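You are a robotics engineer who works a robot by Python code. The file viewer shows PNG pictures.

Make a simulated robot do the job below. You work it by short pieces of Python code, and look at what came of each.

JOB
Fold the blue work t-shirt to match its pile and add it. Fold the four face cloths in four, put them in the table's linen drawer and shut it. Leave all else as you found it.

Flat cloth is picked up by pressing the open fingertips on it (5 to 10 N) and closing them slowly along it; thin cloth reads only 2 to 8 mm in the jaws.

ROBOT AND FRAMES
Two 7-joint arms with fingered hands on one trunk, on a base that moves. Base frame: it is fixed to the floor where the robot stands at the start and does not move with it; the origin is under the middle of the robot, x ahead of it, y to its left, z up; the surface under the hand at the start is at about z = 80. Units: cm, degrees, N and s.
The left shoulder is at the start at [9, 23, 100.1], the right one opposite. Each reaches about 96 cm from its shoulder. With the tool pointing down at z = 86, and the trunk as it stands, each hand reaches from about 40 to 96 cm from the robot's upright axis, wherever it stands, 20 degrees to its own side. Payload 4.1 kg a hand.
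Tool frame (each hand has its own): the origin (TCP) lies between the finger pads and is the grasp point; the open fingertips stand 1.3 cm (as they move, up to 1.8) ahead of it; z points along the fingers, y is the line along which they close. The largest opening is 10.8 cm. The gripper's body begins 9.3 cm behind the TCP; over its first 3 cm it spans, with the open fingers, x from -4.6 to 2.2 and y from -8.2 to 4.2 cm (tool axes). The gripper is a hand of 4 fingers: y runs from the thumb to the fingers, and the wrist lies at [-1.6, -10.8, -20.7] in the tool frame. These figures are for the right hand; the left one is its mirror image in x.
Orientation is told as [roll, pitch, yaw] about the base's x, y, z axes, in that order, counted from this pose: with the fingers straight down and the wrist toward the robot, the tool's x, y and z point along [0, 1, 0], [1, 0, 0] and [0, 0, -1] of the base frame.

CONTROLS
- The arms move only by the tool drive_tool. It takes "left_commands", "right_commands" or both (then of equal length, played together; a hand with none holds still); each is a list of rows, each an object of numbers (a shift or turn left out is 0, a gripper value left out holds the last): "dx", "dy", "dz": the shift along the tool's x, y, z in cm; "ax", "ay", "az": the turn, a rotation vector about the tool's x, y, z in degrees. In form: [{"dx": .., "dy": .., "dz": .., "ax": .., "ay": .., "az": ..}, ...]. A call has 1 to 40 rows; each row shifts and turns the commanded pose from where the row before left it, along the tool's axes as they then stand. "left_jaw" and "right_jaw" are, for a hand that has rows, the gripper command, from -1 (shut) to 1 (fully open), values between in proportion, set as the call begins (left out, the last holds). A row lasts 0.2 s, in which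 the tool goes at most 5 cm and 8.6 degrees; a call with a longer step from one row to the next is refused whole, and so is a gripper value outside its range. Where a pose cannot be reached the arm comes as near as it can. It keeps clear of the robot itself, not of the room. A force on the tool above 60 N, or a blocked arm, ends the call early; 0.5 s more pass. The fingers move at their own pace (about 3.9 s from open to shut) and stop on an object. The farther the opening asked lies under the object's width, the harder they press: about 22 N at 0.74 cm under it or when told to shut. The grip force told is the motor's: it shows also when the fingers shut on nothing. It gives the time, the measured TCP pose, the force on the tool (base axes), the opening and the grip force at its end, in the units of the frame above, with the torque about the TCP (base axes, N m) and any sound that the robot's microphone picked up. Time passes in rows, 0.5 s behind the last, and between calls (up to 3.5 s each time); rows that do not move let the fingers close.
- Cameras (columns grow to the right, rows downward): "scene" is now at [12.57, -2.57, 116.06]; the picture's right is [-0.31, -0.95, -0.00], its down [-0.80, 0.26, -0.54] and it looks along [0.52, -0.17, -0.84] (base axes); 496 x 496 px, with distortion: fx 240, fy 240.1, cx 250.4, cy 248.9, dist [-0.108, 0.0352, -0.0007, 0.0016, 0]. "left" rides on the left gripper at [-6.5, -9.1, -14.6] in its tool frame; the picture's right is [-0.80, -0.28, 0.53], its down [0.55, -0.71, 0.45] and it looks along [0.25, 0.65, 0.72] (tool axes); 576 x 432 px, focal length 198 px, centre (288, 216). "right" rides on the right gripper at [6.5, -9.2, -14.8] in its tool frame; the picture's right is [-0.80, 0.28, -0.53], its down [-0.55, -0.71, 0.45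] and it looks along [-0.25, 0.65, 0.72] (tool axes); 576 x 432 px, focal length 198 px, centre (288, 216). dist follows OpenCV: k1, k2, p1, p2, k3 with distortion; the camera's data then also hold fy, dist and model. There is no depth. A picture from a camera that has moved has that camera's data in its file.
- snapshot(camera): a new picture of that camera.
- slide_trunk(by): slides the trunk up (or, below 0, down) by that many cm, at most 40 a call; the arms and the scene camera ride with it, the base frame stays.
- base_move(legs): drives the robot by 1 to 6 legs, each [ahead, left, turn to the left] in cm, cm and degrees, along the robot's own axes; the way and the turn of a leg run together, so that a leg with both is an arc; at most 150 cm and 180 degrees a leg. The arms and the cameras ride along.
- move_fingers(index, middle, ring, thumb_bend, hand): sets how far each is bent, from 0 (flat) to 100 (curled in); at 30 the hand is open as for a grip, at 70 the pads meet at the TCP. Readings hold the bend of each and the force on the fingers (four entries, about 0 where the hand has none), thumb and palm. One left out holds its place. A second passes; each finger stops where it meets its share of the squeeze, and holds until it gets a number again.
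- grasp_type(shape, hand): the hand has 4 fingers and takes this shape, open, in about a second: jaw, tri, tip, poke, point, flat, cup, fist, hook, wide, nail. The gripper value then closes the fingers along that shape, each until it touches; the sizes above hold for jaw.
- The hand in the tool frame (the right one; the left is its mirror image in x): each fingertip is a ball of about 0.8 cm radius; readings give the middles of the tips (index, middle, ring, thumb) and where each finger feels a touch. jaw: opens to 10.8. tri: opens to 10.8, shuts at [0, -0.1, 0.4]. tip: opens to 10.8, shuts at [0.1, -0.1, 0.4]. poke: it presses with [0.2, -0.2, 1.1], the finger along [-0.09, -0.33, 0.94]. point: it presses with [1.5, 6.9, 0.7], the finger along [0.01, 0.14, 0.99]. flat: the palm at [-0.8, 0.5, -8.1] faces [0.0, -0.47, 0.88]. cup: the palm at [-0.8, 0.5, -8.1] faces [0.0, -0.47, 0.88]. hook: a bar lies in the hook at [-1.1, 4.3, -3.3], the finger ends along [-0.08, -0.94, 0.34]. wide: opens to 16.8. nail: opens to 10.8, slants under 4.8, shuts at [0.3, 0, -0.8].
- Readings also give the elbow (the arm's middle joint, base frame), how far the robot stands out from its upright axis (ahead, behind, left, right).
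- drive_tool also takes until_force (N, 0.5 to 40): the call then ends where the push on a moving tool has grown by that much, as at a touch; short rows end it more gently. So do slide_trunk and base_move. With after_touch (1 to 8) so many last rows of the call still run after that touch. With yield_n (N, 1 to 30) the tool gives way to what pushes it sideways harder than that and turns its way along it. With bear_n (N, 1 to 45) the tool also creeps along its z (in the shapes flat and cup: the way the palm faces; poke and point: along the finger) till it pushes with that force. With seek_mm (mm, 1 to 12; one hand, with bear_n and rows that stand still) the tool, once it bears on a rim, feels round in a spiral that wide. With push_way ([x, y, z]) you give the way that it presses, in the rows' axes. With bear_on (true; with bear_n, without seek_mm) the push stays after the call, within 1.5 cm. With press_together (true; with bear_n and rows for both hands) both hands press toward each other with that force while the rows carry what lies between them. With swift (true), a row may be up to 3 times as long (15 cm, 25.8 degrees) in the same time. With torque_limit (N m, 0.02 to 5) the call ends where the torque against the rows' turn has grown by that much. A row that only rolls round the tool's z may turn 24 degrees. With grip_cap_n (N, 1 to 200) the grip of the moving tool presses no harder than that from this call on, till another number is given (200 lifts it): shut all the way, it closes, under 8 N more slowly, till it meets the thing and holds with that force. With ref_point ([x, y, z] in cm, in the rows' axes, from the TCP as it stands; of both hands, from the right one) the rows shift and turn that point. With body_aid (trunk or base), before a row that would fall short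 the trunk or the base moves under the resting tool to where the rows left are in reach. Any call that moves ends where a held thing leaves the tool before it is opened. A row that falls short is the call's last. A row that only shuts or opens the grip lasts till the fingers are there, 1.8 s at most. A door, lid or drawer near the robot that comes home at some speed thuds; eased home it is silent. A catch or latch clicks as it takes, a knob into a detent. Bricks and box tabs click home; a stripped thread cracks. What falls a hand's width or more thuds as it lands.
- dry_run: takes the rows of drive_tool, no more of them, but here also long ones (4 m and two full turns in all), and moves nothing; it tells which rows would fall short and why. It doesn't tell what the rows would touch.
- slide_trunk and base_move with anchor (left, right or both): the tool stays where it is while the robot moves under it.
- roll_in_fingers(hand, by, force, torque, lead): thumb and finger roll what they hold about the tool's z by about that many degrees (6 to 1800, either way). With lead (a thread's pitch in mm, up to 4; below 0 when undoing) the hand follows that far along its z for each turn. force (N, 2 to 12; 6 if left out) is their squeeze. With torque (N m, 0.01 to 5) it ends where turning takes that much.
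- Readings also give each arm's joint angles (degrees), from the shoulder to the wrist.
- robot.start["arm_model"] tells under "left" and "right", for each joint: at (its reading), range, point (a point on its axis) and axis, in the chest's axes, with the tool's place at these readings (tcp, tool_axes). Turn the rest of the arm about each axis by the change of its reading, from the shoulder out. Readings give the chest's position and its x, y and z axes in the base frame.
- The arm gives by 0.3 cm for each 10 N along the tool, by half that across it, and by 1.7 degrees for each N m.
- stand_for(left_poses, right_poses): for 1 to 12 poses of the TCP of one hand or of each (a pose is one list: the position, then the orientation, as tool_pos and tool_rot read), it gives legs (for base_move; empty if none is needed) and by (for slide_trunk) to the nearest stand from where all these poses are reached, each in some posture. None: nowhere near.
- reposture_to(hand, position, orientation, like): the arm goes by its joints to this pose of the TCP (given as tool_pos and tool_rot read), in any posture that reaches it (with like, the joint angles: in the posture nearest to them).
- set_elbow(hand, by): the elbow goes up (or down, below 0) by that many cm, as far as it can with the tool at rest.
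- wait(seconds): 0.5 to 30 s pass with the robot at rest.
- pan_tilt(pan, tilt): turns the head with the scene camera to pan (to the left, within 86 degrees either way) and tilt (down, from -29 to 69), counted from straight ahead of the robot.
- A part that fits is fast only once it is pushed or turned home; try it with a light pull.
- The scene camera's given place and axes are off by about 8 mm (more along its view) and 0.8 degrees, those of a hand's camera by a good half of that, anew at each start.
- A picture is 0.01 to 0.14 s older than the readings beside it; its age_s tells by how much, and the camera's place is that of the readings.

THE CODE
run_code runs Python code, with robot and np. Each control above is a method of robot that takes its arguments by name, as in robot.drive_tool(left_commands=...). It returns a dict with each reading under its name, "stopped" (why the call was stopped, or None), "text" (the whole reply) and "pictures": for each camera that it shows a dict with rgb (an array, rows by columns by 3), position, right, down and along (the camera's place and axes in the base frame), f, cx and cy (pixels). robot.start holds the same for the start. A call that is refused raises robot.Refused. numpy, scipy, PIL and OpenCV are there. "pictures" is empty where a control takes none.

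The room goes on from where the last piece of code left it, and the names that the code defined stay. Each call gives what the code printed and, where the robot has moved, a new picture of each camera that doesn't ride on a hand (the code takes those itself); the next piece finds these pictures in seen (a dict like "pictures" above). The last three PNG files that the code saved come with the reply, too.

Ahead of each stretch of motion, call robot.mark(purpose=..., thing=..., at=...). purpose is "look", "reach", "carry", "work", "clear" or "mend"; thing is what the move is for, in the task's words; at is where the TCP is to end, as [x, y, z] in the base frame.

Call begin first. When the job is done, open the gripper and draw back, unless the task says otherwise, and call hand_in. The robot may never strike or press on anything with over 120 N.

Request:
begin()

```text
The code runs in /workdir/runs/start0.
time_s: 0.0
left_tool_pos: [58.43, -10.9, 97.7]
left_tool_rot: [0.0, 0.1, -0.1]
left_contact_force: [0.0, 0.0, 0.0]
left_torque: [0.0, 0.0, 0.0]
left_opening: 10.76
left_grasp_force: 0.0
left_shape: jaw
left_bend: [30.0, 30.0, 30.0, 30.0]
left_finger forces: [0.0, 0.0, 0.0, 0.1, 0.1, 0.0]
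left_fingertips: [[-0.96, 6.04, 0.43], [1.05, 6.22, 0.42], [2.84, 6.17, 0.07], [0.7, -6.07, 0.19]]
left_joint angles: [111.9, 30.0, -70.2, 83.3, -102.6, 90.8, -103.2]
left_elbow: [43.9, 23.9, 116.2]
right_tool_pos: [43.82, -51.34, 99.98]
right_tool_rot: [0.0, 0.0, -0.2]
right_contact_force: [0.0, 0.0, 0.0]
right_torque: [0.0, 0.0, 0.0]
right_opening: 10.79
right_grasp_force: 0.1
right_shape: jaw
right_bend: [30.0, 30.0, 30.0, 30.0]
right_finger forces: [0.0, 0.0, 0.0, 0.0, 0.0, 0.0]
right_fingertips: [[0.88, 6.1, 0.42], [-1.06, 6.19, 0.4], [-2.77, 6.23, 0.03], [-0.7, -6.1, 0.27]]
right_joint angles: [30.7, 142.7, -45.1, 107.9, -34.0, 41.0, 160.8]
right_elbow: [-0.4, -49.3, 125.0]
trunk travel left (down, up): [-47.9, 46.1]
robot x, y, heading: [-0.25, 0.15, -0.1]
stands out: [67.0, 29.0, 32.0, 64.0]
chest position: [0.29, -0.2, 97.21]
chest axes: [[1.0, 0.0001, -0.003], [-0.0001, 1.0, 0.0021], [0.003, -0.0021, 1.0]]
head pan, tilt: [-17.9, 56.8]
at 0 s; pictures: scene
```

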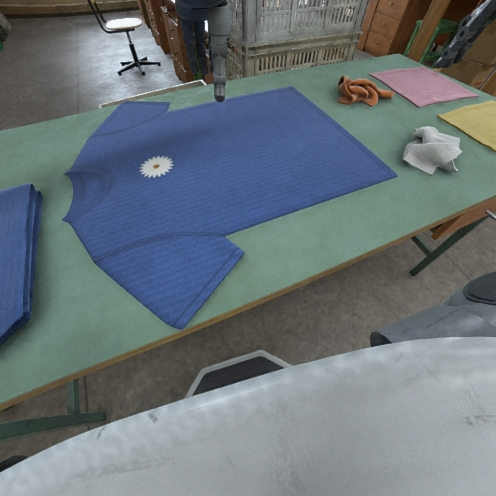

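```python
import json
from PIL import Image
print(robot.start.keys())
for k,v in robot.start['pictures']['scene'].items():
    if k!='rgb': print(k,v)
print(robot.start['arm_model'])
print([m for m in dir(robot) if not m.startswith('_')])
def save(p,name,s=2):
    im=Image.fromarray(p['rgb']); im=im.resize((im.width*s,im.height*s),Image.LANCZOS); im.save(name)
save(robot.start['pictures']['scene'],'s0.png')
r=robot.snapshot(camera='left'); print(r.keys()); L0=r['pictures']['left']; save(L0,'l0.png')
r=robot.snapshot(camera='right'); R0=r['pictures']['right']; save(R0,'r0.png')
```

```text
dict_keys(['stopped', 'text', 'time_s', 'left_tool_pos', 'left_tool_rot', 'left_contact_force', 'left_torque', 'left_opening', 'left_grasp_force', 'left_shape', 'left_bend', 'left_finger forces', 'left_fingertips', 'left_joint angles', 'left_elbow', 'right_tool_pos', 'right_tool_rot', 'right_contact_force', 'right_torque', 'right_opening', 'right_grasp_force', 'right_shape', 'right_bend', 'right_finger forces', 'right_fingertips', 'right_joint angles', 'right_elbow', 'trunk travel left (down, up)', 'robot x, y, heading', 'stands out', 'chest position', 'chest axes', 'head pan, tilt', 'pictures', 'arm_model'])
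position [ 12.57  -2.57 116.06]
right [-0.3073 -0.9516 -0.001 ]
down [-0.7981  0.2583 -0.5444]
along [ 0.5183 -0.1664 -0.8389]
f 240.0
cx 250.4
cy 248.9
fy 240.1
dist [-0.108   0.0352 -0.0007  0.0016  0.    ]
model radial
age_s 0.023
{'left': {'at': [111.9, 29.99, -70.24, 83.34, -102.63, 90.79, -103.22], 'range': [[-66.0, 170.0], [-23.0, 147.0], [-147.0, 147.0], [2.0, 144.0], [-164.0, 164.0], [-115.0, 115.0], [-172.0, 172.0]], 'point': [[6.71, 16.77, 0.02], [8.71, 23.25, 2.86], [19.09, 24.46, 7.63], [43.52, 24.15, 19.1], [48.14, 14.56, 21.97], [46.93, -8.78, 21.56], [50.26, -8.81, 17.18]], 'axis': [[0.0009, -0.956, -0.2935], [-0.3756, -0.2724, 0.8859], [-0.9035, -0.1051, -0.4154], [0.4232, -0.067, -0.9035], [-0.1715, 0.9733, -0.1525], [0.7756, 0.2289, 0.5883], [-0.6051, 0.0039, 0.7962]], 'slides': [False, False, False, False, False, False, False], 'tcp': [57.84, -10.5, 0.92], 'tool_axes': [[0.0022, 1.0, -0.0033], [1.0, -0.0022, 0.0041], [0.0041, -0.0033, -1.0]]}, 'right': {'at': [30.69, 142.72, -45.07, 107.88, -33.96, 40.98, 160.84], 'range': [[-66.0, 170.0], [-23.0, 147.0], [-147.0, 147.0], [2.0, 144.0], [-164.0, 164.0], [-115.0, 115.0], [-172.0, 172.0]], 'point': [[6.71, -16.36, 0.08], [7.81, -23.63, 0.39], [4.38, -30.85, 8.64], [-0.78, -49.05, 27.88], [9.23, -53.68, 27.67], [32.26, -52.44, 23.91], [35.6, -52.47, 19.54]], 'axis': [[-0.0009, -0.9547, 0.2975], [-0.8585, -0.1518, -0.4899], [-0.2988, -0.6283, 0.7183], [0.3134, 0.6463, 0.6957], [0.9496, -0.2192, -0.2241], [0.2642, 0.9444, 0.1958], [0.6063, -0.0048, -0.7953]], 'slides': [False, False, False, False, False, False, False], 'tcp': [43.21, -50.93, 3.27], 'tool_axes': [[0.0034, 1.0, -0.0034], [1.0, -0.0034, 0.0056], [0.0056, -0.0034, -1.0]]}}
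['Refused', 'start']
dict_keys(['stopped', 'text', 'taken', 'pictures'])
at 0 s; pictures: s0.png, l0.png, r0.png
```

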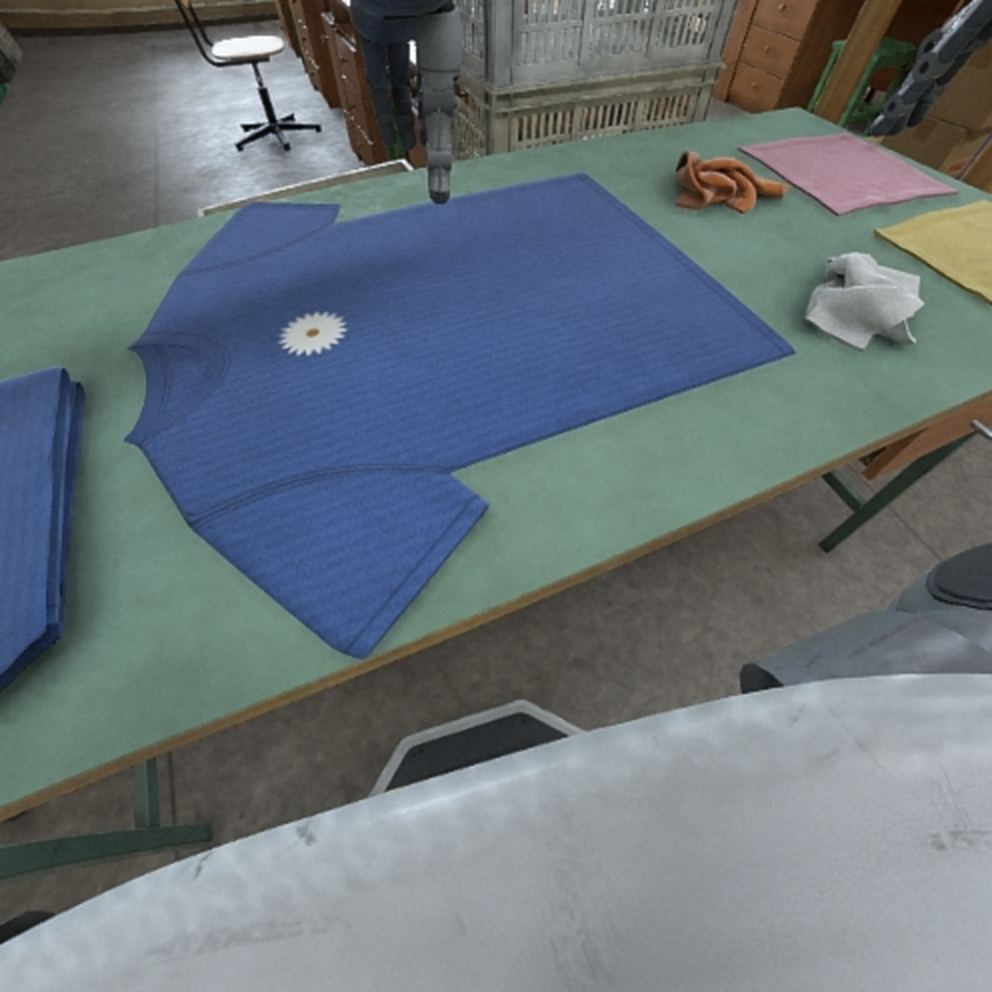

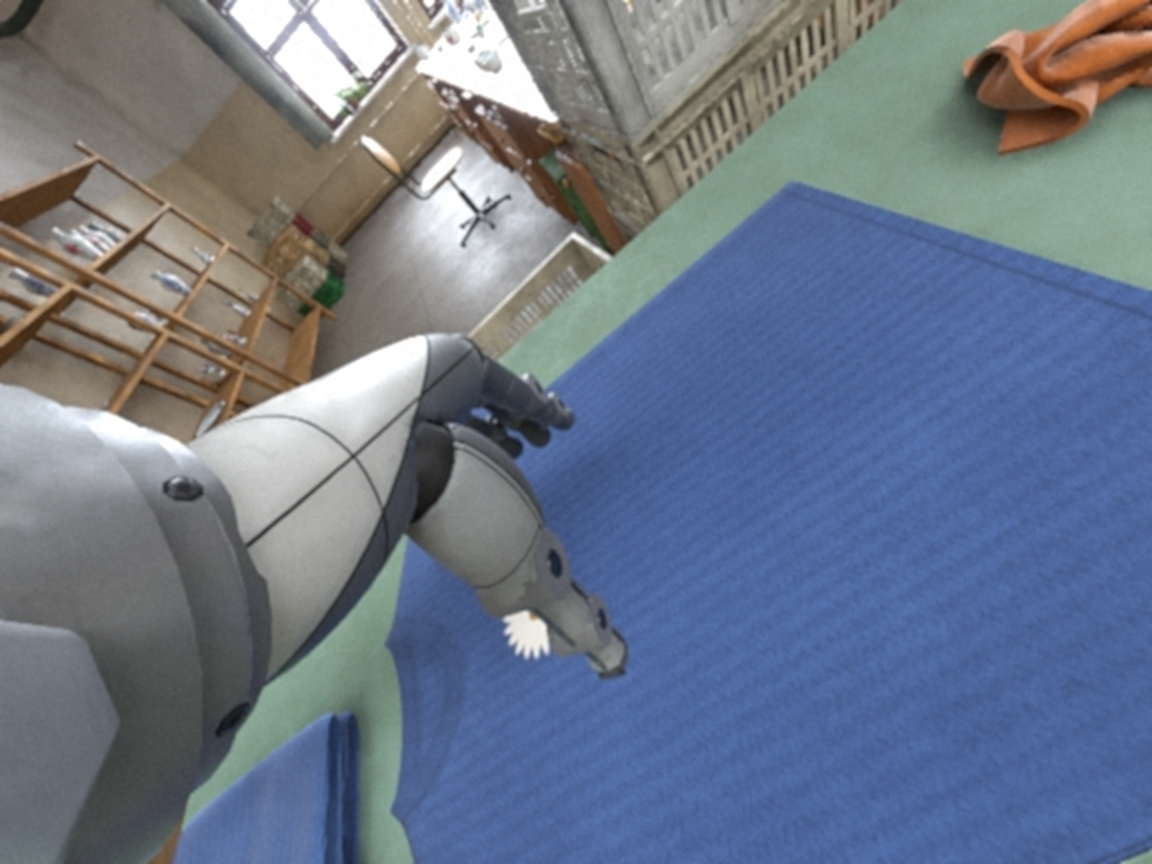

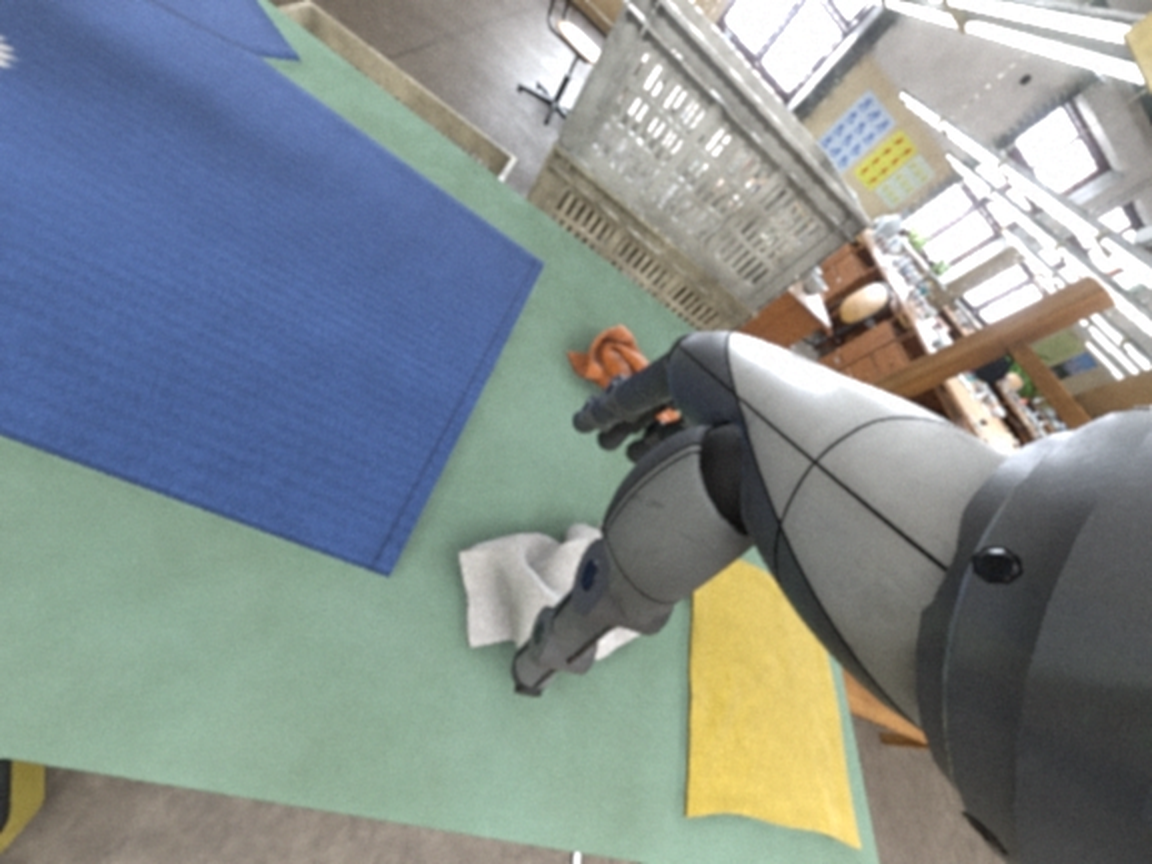

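```python
import cv2
from scipy.spatial.transform import Rotation as Rot
def proj(p,P):
    P=np.asarray(P,float); d=P-np.asarray(p['position'])
    x=d@np.asarray(p['right']); y=d@np.asarray(p['down']); z=d@np.asarray(p['along'])
    zz=np.where(z>1e-3,z,np.nan)
    x=x/zz;y=y/zz
    if p.get('dist') is not None:
        k1,k2,p1,p2,k3=p['dist']; r2=x*x+y*y; k=1+k1*r2+k2*r2*r2+k3*r2**3
        x,y=x*k+2*p1*x*y+p2*(r2+2*x*x), y*k+p1*(r2+2*y*y)+2*p2*x*y
    return np.stack([p['f']*x+p['cx'],p.get('fy',p['f'])*y+p['cy']],-1)
def ray(p,uv):
    uv=np.asarray(uv,float).reshape(-1,2)
    K=np.array([[p['f'],0,p['cx']],[0,p.get('fy',p['f']),p['cy']],[0,0,1]])
    D=np.asarray(p['dist'],float) if p.get('dist') is not None else np.zeros(5)
    n=cv2.undistortPointsIter(uv.reshape(-1,1,2),K,D,None,None,(3,60,1e-9)).reshape(-1,2)
    d=n[:,:1]*np.asarray(p['right'])+n[:,1:]*np.asarray(p['down'])+np.asarray(p['along'])
    return d/np.linalg.norm(d,axis=1,keepdims=True)
def hit(p,uv,z=80):
    d=ray(p,uv); o=np.asarray(p['position']); t=(z-o[2])/d[:,2]
    return np.round(o+d*t[:,None],2)
def tri(obs):
    A=np.zeros((3,3));b=np.zeros(3)
    for p,uv in obs:
        d=ray(p,uv)[0];M=np.eye(3)-np.outer(d,d);A+=M;b+=M@np.asarray(p['position'])
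    X=np.linalg.solve(A,b)
    return np.round(X,2),[np.round(proj(p,X)-np.array(uv),1) for p,uv in obs]
def ortho(p,name=None,xr=(20,110),yr=(-100,70),z=80,s=6,grid=10):
    xs=np.arange(xr[1],xr[0],-1/s); ys=np.arange(yr[1],yr[0],-1/s)
    X,Y=np.meshgrid(xs,ys,indexing='ij')
    uv=proj(p,np.stack([X,Y,np.full_like(X,z)],-1)); uv=np.nan_to_num(uv,nan=-10).astype(np.float32)
    im=cv2.remap(np.ascontiguousarray(p['rgb']),uv[...,0],uv[...,1],cv2.INTER_CUBIC)
    raw=im.copy()
    if grid:
        ov=im.copy()
        for x in range(int(np.ceil(xr[0]/grid))*grid,int(xr[1])+1,grid):
            r=int(round((xr[1]-x)*s)); cv2.line(ov,(0,r),(im.shape[1],r),(255,255,255),1)
        for y in range(int(np.ceil(yr[0]/grid))*grid,int(yr[1])+1,grid):
            c=int(round((yr[1]-y)*s)); cv2.line(ov,(c,0),(c,im.shape[0]),(255,255,255),1)
        im=cv2.addWeighted(ov,0.3,im,0.7,0)
        for x in range(int(np.ceil(xr[0]/grid))*grid,int(xr[1])+1,grid):
            r=int(round((xr[1]-x)*s)); cv2.putText(im,str(x),(2,r-2),0,0.45,(255,255,0),1)
        for y in range(int(np.ceil(yr[0]/grid))*grid,int(yr[1])+1,grid):
            c=int(round((yr[1]-y)*s)); cv2.putText(im,str(y),(c+2,14),0,0.45,(255,255,0),1)
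    if name: Image.fromarray(im).save(name)
    return raw
S0=robot.start['pictures']['scene']
ortho(S0,'o0.png')
robot.mark(purpose='look',thing='pile of t-shirts',at=[58.4,-10.9,97.7])
r=robot.pan_tilt(pan=32,tilt=48); print(r['text']); print(r['pictures'].keys())
S1=robot.snapshot(camera='scene')['pictures']['scene']
save(S1,'s1.png'); ortho(S1,'o1.png',yr=(-50,120))
```

```text
time_s: 1.6
left_tool_pos: [58.47, -10.87, 97.71]
left_tool_rot: [0.1, 0.2, -0.1]
left_contact_force: [0.3, -0.1, -0.1]
left_torque: [0.06, -0.03, -0.01]
left_opening: 10.76
left_grasp_force: 0.0
left_shape: jaw
left_bend: [30.0, 30.0, 30.0, 30.0]
left_finger forces: [0.1, 0.0, 0.1, 0.0, 0.0, 0.0]
left_fingertips: [[-0.96, 6.04, 0.43], [1.05, 6.22, 0.42], [2.84, 6.17, 0.07], [0.7, -6.07, 0.19]]
left_joint angles: [111.9, 30.0, -70.3, 83.2, -102.6, 90.8, -103.4]
left_elbow: [43.9, 23.9, 116.2]
right_tool_pos: [43.87, -51.31, 99.96]
right_tool_rot: [0.1, 0.1, -0.2]
right_contact_force: [-0.2, -0.6, -0.3]
right_torque: [0.2, -0.12, 0.03]
right_opening: 10.79
right_grasp_force: 0.0
right_shape: jaw
right_bend: [30.0, 30.0, 30.0, 30.0]
right_finger forces: [0.0, 0.0, 0.0, 0.1, 0.0, 0.0]
right_fingertips: [[0.88, 6.1, 0.42], [-1.06, 6.19, 0.4], [-2.77, 6.23, 0.03], [-0.7, -6.1, 0.27]]
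right_joint angles: [30.5, 142.6, -44.9, 107.8, -33.9, 41.0, 160.9]
right_elbow: [-0.3, -49.3, 125.0]
trunk travel left (down, up): [-47.9, 46.1]
robot x, y, heading: [-0.25, 0.15, -0.1]
stands out: [67.0, 29.0, 32.0, 64.0]
chest position: [0.29, -0.2, 97.21]
chest axes: [[1.0, 0.0001, -0.003], [-0.0001, 1.0, 0.0021], [0.003, -0.0021, 1.0]]
head pan, tilt: [32.1, 48.0]
dict_keys([])
at 2 s; pictures: scene, o0.png, s1.png, o1.png
```

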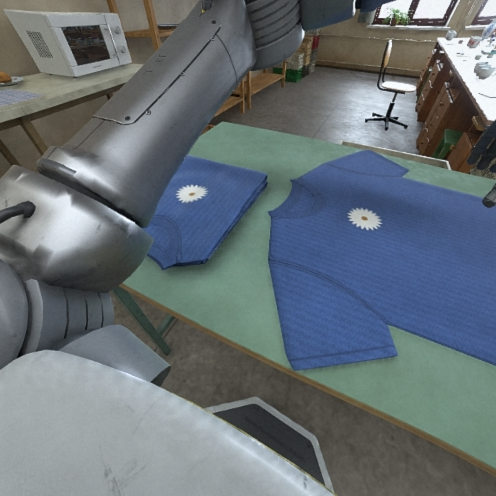

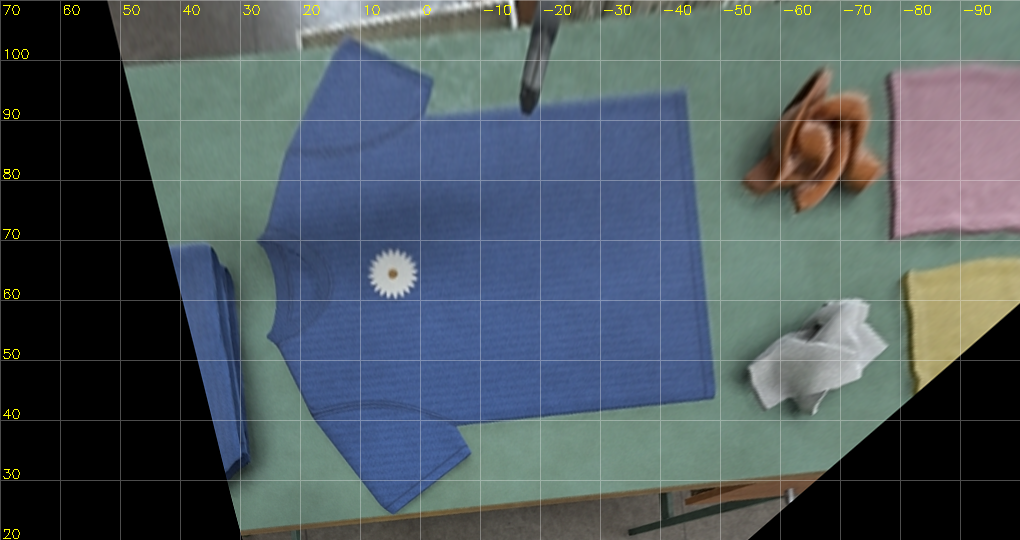

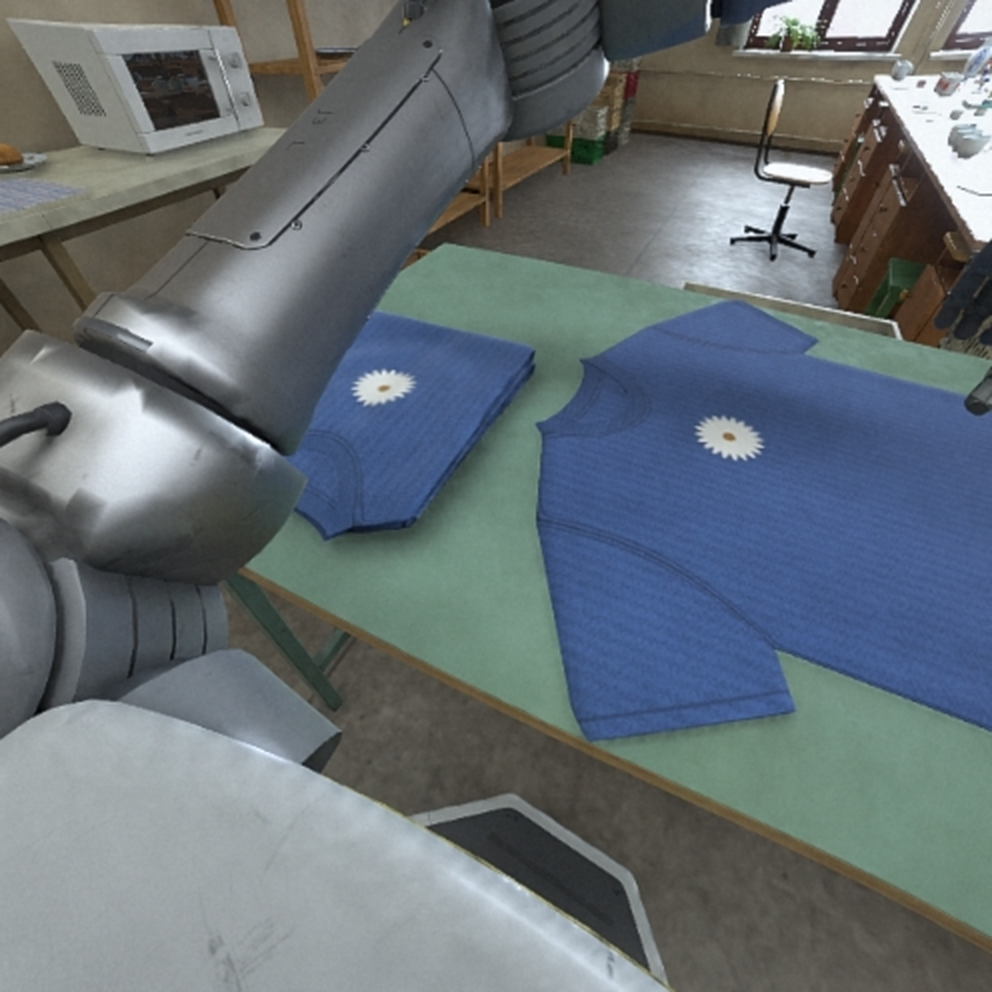

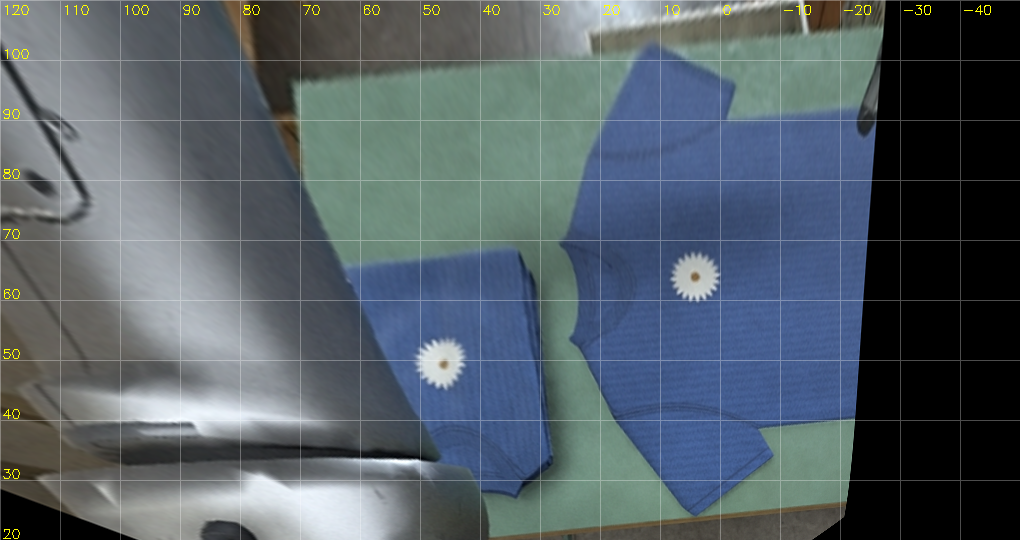

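```python
robot.mark(purpose='look',thing='face cloths and linen drawer',at=[43.8,-51.3,100])
r=robot.pan_tilt(pan=-50,tilt=48)
S2=robot.snapshot(camera='scene')['pictures']['scene']
save(S2,'s2.png'); ortho(S2,'o2.png',yr=(-130,40),xr=(10,120))
```

```text
at 4 s; pictures: scene, s2.png, o2.png
```

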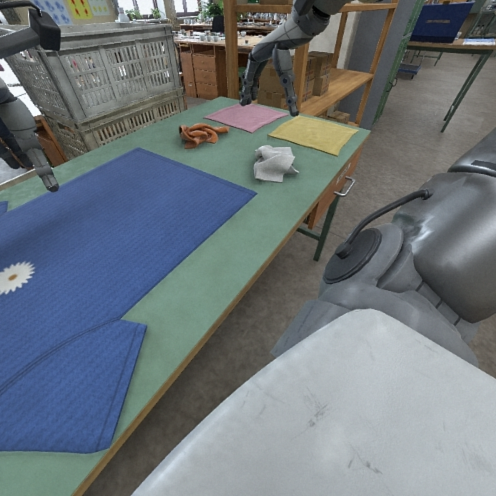

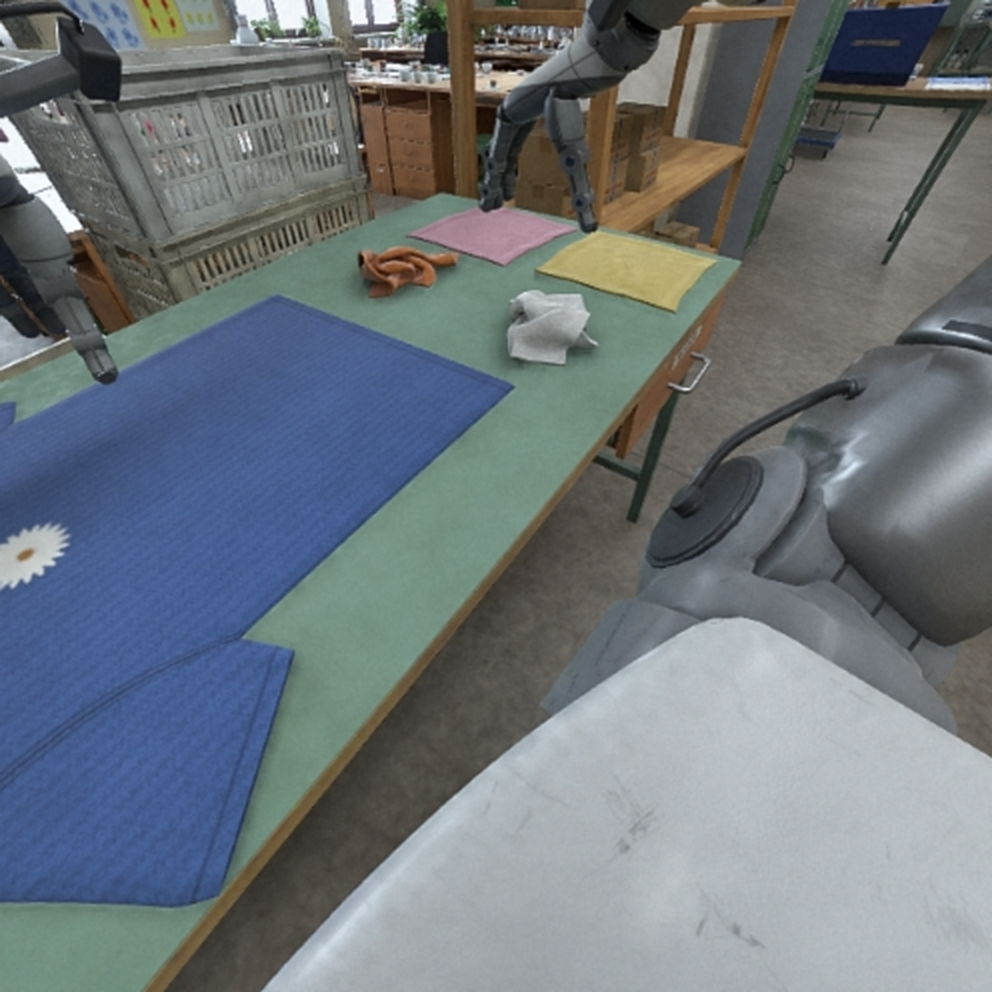

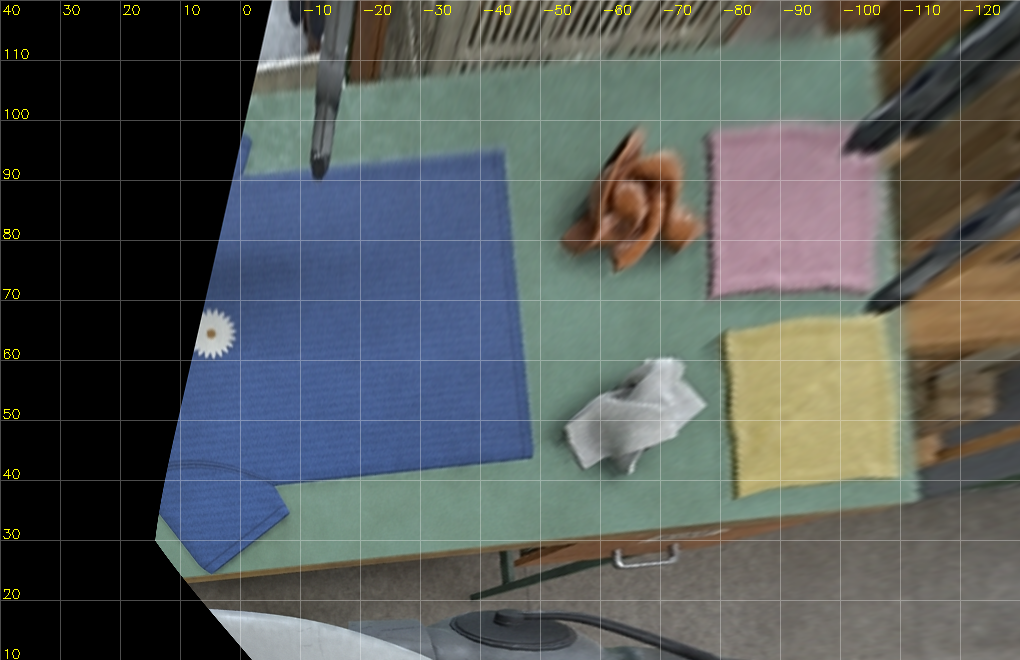

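```python
def crop(p,box,name=None,s=6,step=10):
    x0,y0,x1,y1=box
    im=Image.fromarray(p['rgb']).crop(box).resize(((x1-x0)*s,(y1-y0)*s),Image.BICUBIC)
    a=np.array(im); ov=a.copy()
    for x in range((x0//step+1)*step,x1,step):
        c=int((x-x0+0.5)*s); cv2.line(ov,(c,0),(c,a.shape[0]),(255,255,255),1)
    for y in range((y0//step+1)*step,y1,step):
        c=int((y-y0+0.5)*s); cv2.line(ov,(0,c),(a.shape[1],c),(255,255,255),1)
    a=cv2.addWeighted(ov,0.2,a,0.8,0)
    for x in range((x0//step+1)*step,x1,step):
        cv2.putText(a,str(x),(int((x-x0+0.5)*s)+1,12),0,0.4,(255,255,0),1)
    for y in range((y0//step+1)*step,y1,step):
        cv2.putText(a,str(y),(1,int((y-y0+0.5)*s)-1),0,0.4,(255,255,0),1)
    if name: Image.fromarray(a).save(name)
    return a
crop(S1,(130,130,310,290),'c1.png',s=6)
ortho(L0,'oL.png'); ortho(R0,'oR.png',yr=(-130,40),xr=(10,120))
for k in ['position','right','down','along']: print(k,S1[k],S2[k],L0[k],R0[k])
```

```text
position [ 12.62   4.32 117.32] [ 10.87  -6.8  117.3 ] [ 49.3  -17.39 112.26] [ 34.48 -44.65 114.74]
right [ 0.531  -0.8474 -0.0033] [-0.7651 -0.6439  0.001 ] [-0.2866 -0.7966 -0.5324] [ 0.2794 -0.7993  0.5319]
down [-0.6322 -0.3935 -0.6675] [-0.4808  0.5703 -0.666 ] [-0.7047  0.5517 -0.4461] [-0.7083 -0.5456 -0.4478]
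along [ 0.5643  0.3565 -0.7446] [ 0.4283 -0.51   -0.7459] [ 0.649   0.2473 -0.7195] [ 0.6481 -0.2517 -0.7187]
at 4 s; pictures: c1.png, oL.png, oR.png
```

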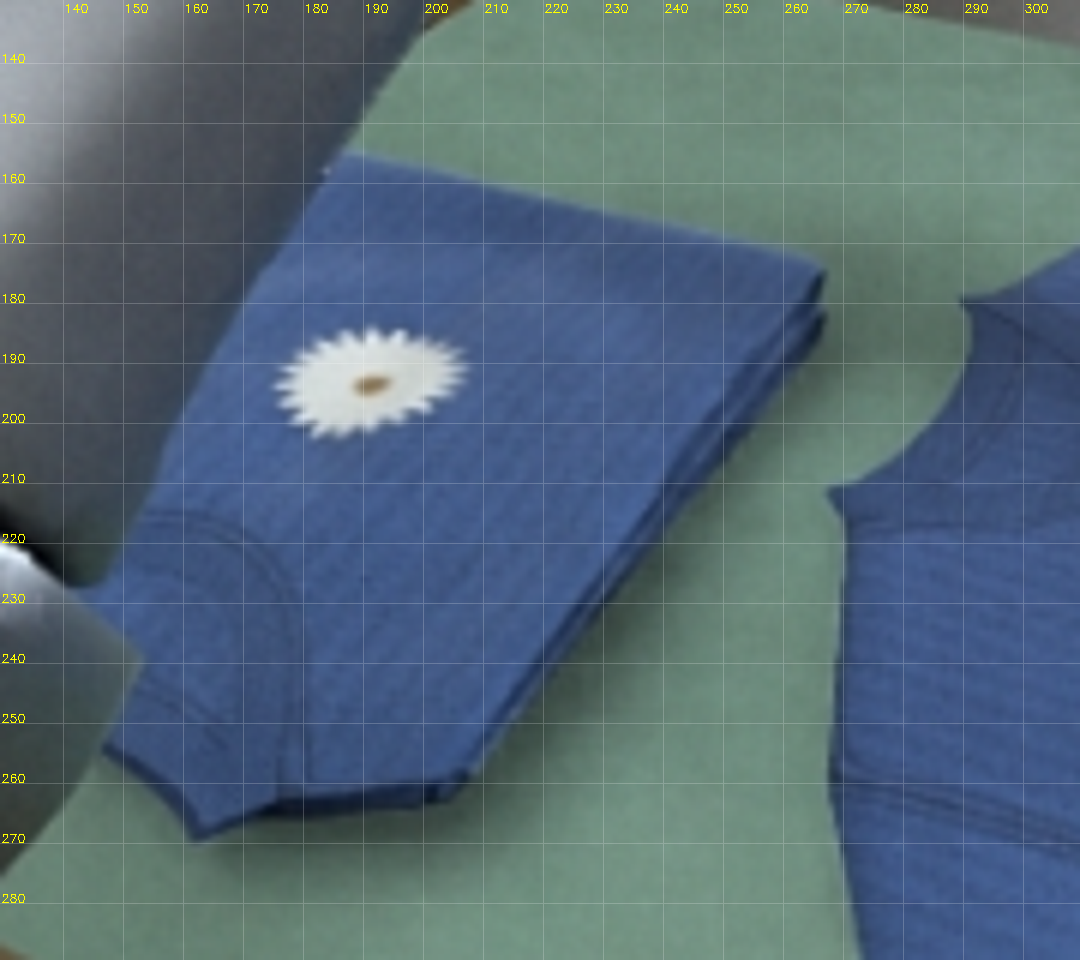

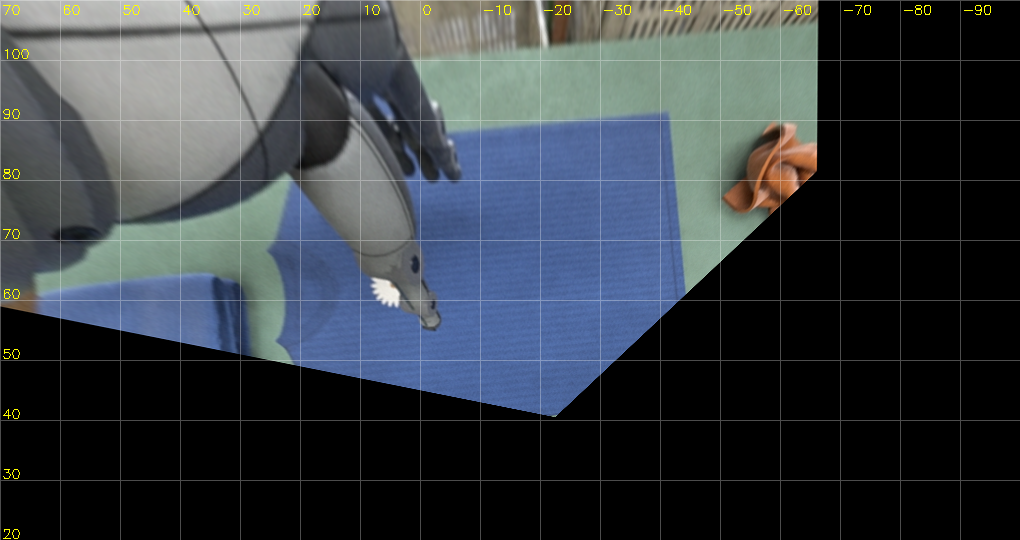

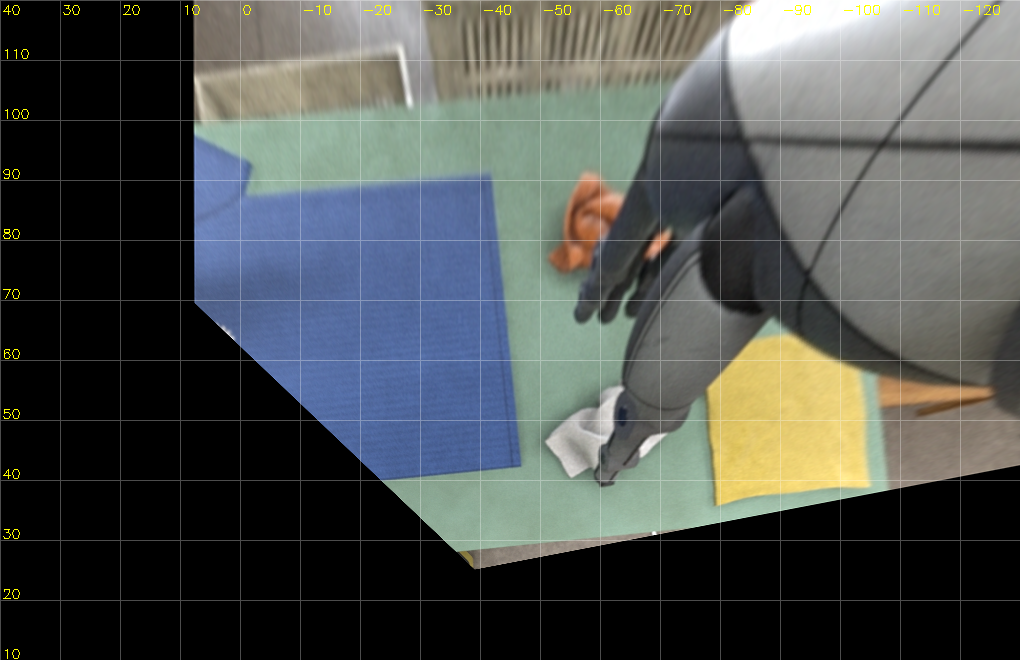

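```python
robot.mark(purpose='look',thing='blue work t-shirt',at=[58.4,-10.9,115.7])
r=robot.slide_trunk(by=18)
r=robot.pan_tilt(pan=0,tilt=52); ST=r
def snap(c): return robot.snapshot(camera=c)['pictures'][c]
def brief(r,hands=('left','right')):
    print('t',r['time_s'],'stopped',r['stopped'],'base',r['robot x, y, heading'],'chest z',r['chest position'][2])
    for h in hands:
        print(' ',h,r[h+'_tool_pos'],r[h+'_tool_rot'],'F',r[h+'_contact_force'],'open',r[h+'_opening'],'grip',r[h+'_grasp_force'],'ff',r[h+'_finger forces'],'q',r[h+'_joint angles'],'elb',r[h+'_elbow'])
    for l in r['text'].split('\n'):
        if any(w in l.lower() for w in ['sound','heard','short','thud','click','note','microphone']): print('  !',l)
brief(r)
S3=snap('scene');L3=snap('left');R3=snap('right')
save(S3,'s3.png');save(L3,'l3.png');save(R3,'r3.png')
```

```text
t 7.8 stopped None base [-0.25, 0.15, -0.1] chest z 115.18
  left [58.48, -10.92, 115.71] [0.1, 0.2, -0.1] F [2.1, 0.3, -1.9] open 10.76 grip 0.0 ff [0.0, 0.0, 0.1, 0.0, 0.0, 0.0] q [111.9, 30.0, -70.2, 83.2, -102.5, 90.8, -103.3] elb [43.9, 23.9, 134.2]
  right [43.86, -51.38, 117.97] [0.1, 0.1, -0.2] F [1.2, 0.7, 0.1] open 10.79 grip 0.1 ff [0.0, 0.0, 0.0, 0.0, 0.1, 0.0] q [30.8, 142.7, -45.1, 107.8, -34.0, 41.1, 160.9] elb [-0.4, -49.3, 142.9]
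at 8 s; pictures: scene, s3.png, l3.png, r3.png
```

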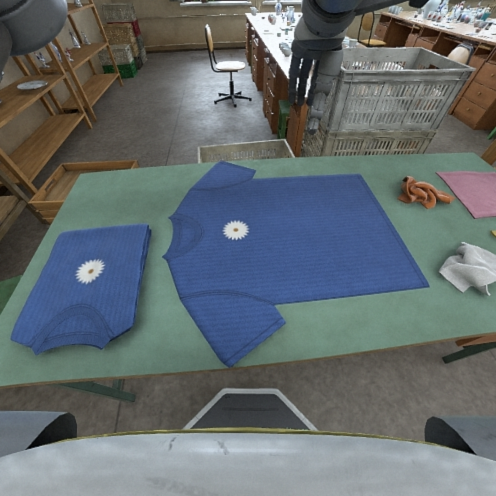

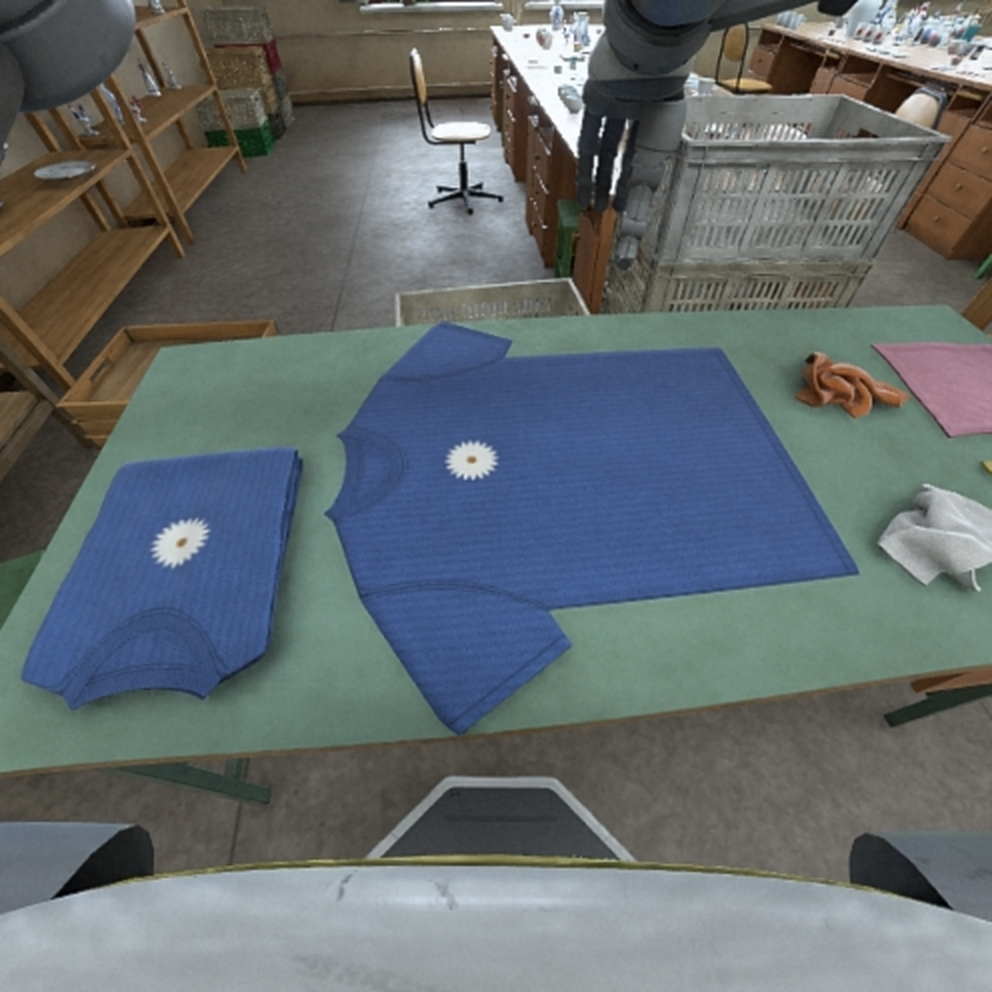

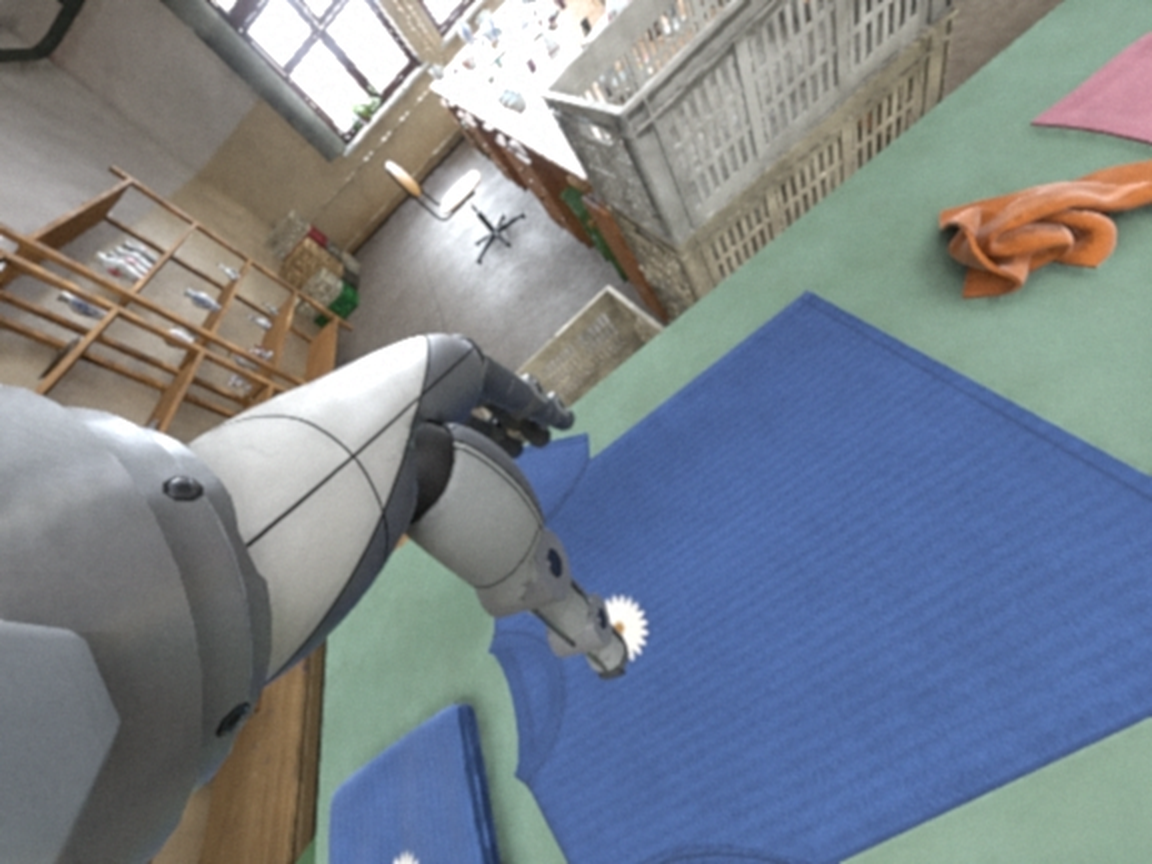

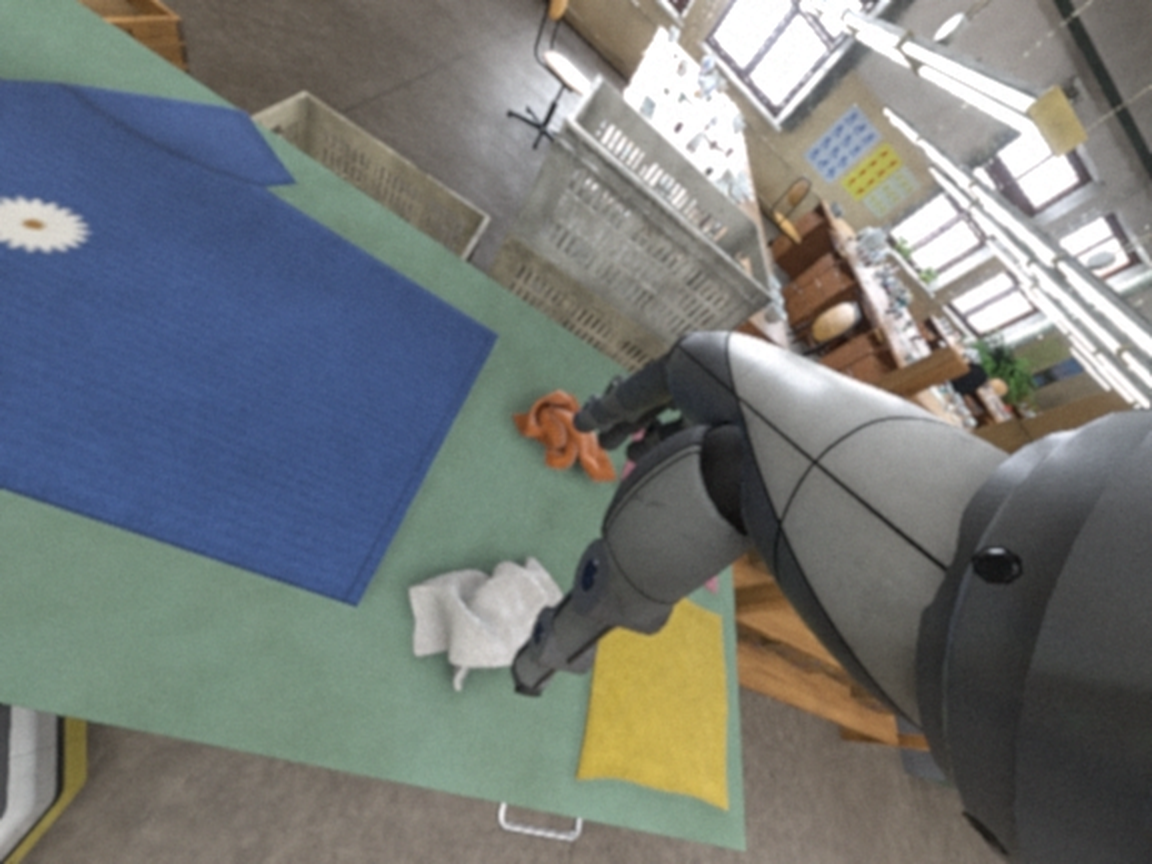

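```python
from scipy.optimize import least_squares
views={'S0':(S0,0),'S1':(S1,0),'S2':(S2,0),'S3':(S3,0),'L0':(L0,1),'L3':(L3,1),'R0':(R0,2),'R3':(R3,2)}
sift=cv2.SIFT_create(contrastThreshold=0.02)
def feats(p):
    g=cv2.cvtColor(p['rgb'],cv2.COLOR_RGB2GRAY); g=cv2.resize(g,None,fx=2,fy=2,interpolation=cv2.INTER_CUBIC)
    k,d=sift.detectAndCompute(g,None)
    return np.array([q.pt for q in k])/2-0.25-0.125,d
F={n:feats(v[0]) for n,v in views.items()}
bf=cv2.BFMatcher()
def epi(pa,pb,ua,ub):
    da=ray(pa,ua);db=ray(pb,ub); b=np.asarray(pb['position'])-np.asarray(pa['position']); b=b/np.linalg.norm(b)
    n1=np.cross(b,da);n2=np.cross(b,db)
    return np.einsum('ij,ij->i',n1,db)/np.sqrt(0.5*((n1**2).sum(1)+(n2**2).sum(1)))*220
pairs=[]
names=list(views)
for i,a in enumerate(names):
    for b in names[i+1:]:
        m=bf.knnMatch(F[a][1],F[b][1],k=2); m=[x for x,y in m if x.distance<0.7*y.distance]
        if not m: continue
        ua=F[a][0][[x.queryIdx for x in m]];ub=F[b][0][[x.trainIdx for x in m]]
        keep=np.linalg.norm(ua-ub,axis=1)>2
        ua,ub=ua[keep],ub[keep]
        if len(ua)==0: continue
        e=epi(views[a][0],views[b][0],ua,ub); k=np.abs(e)<8
        print(a,b,len(ua),k.sum(),np.round(np.median(e[k]),2) if k.sum() else None, np.round(np.std(e[k]),2) if k.sum() else None)
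        if k.sum()>3: pairs.append((a,b,ua[k],ub[k]))
crop(S3,(0,150,250,380),'c1.png',s=5); crop(S3,(246,150,496,380),'c2.png',s=5)
```

```text
S0 S1 87 65 0.59 1.74
S0 S2 110 100 0.21 1.39
S0 S3 100 74 0.22 0.56
S0 L0 42 13 -0.53 3.7
S0 L3 27 7 -0.96 2.8
S0 R0 24 3 -1.55 2.02
S0 R3 21 3 -0.39 3.69
S1 S2 36 17 1.07 2.02
S1 S3 87 59 0.16 2.11
S1 L0 54 26 -0.24 1.09
S1 L3 34 13 -0.79 2.37
S1 R0 29 4 -0.78 3.2
S1 R3 43 8 -0.92 2.99
S2 S3 58 30 -0.04 1.28
S2 L0 26 2 3.93 0.05
S2 L3 25 3 -2.49 2.89
S2 R0 30 8 0.53 3.33
S2 R3 26 3 0.54 2.75
S3 L0 66 39 0.32 2.8
S3 L3 78 36 0.71 3.22
S3 R0 37 8 -1.21 1.48
S3 R3 38 10 -0.69 2.53
L0 L3 115 105 0.04 1.43
L0 R0 18 8 -1.15 1.32
L0 R3 20 6 -0.14 0.58
L3 R0 25 6 -1.66 0.25
L3 R3 35 14 -1.15 2.34
R0 R3 79 59 0.08 1.16
at 8 s; pictures: c1.png, c2.png
```

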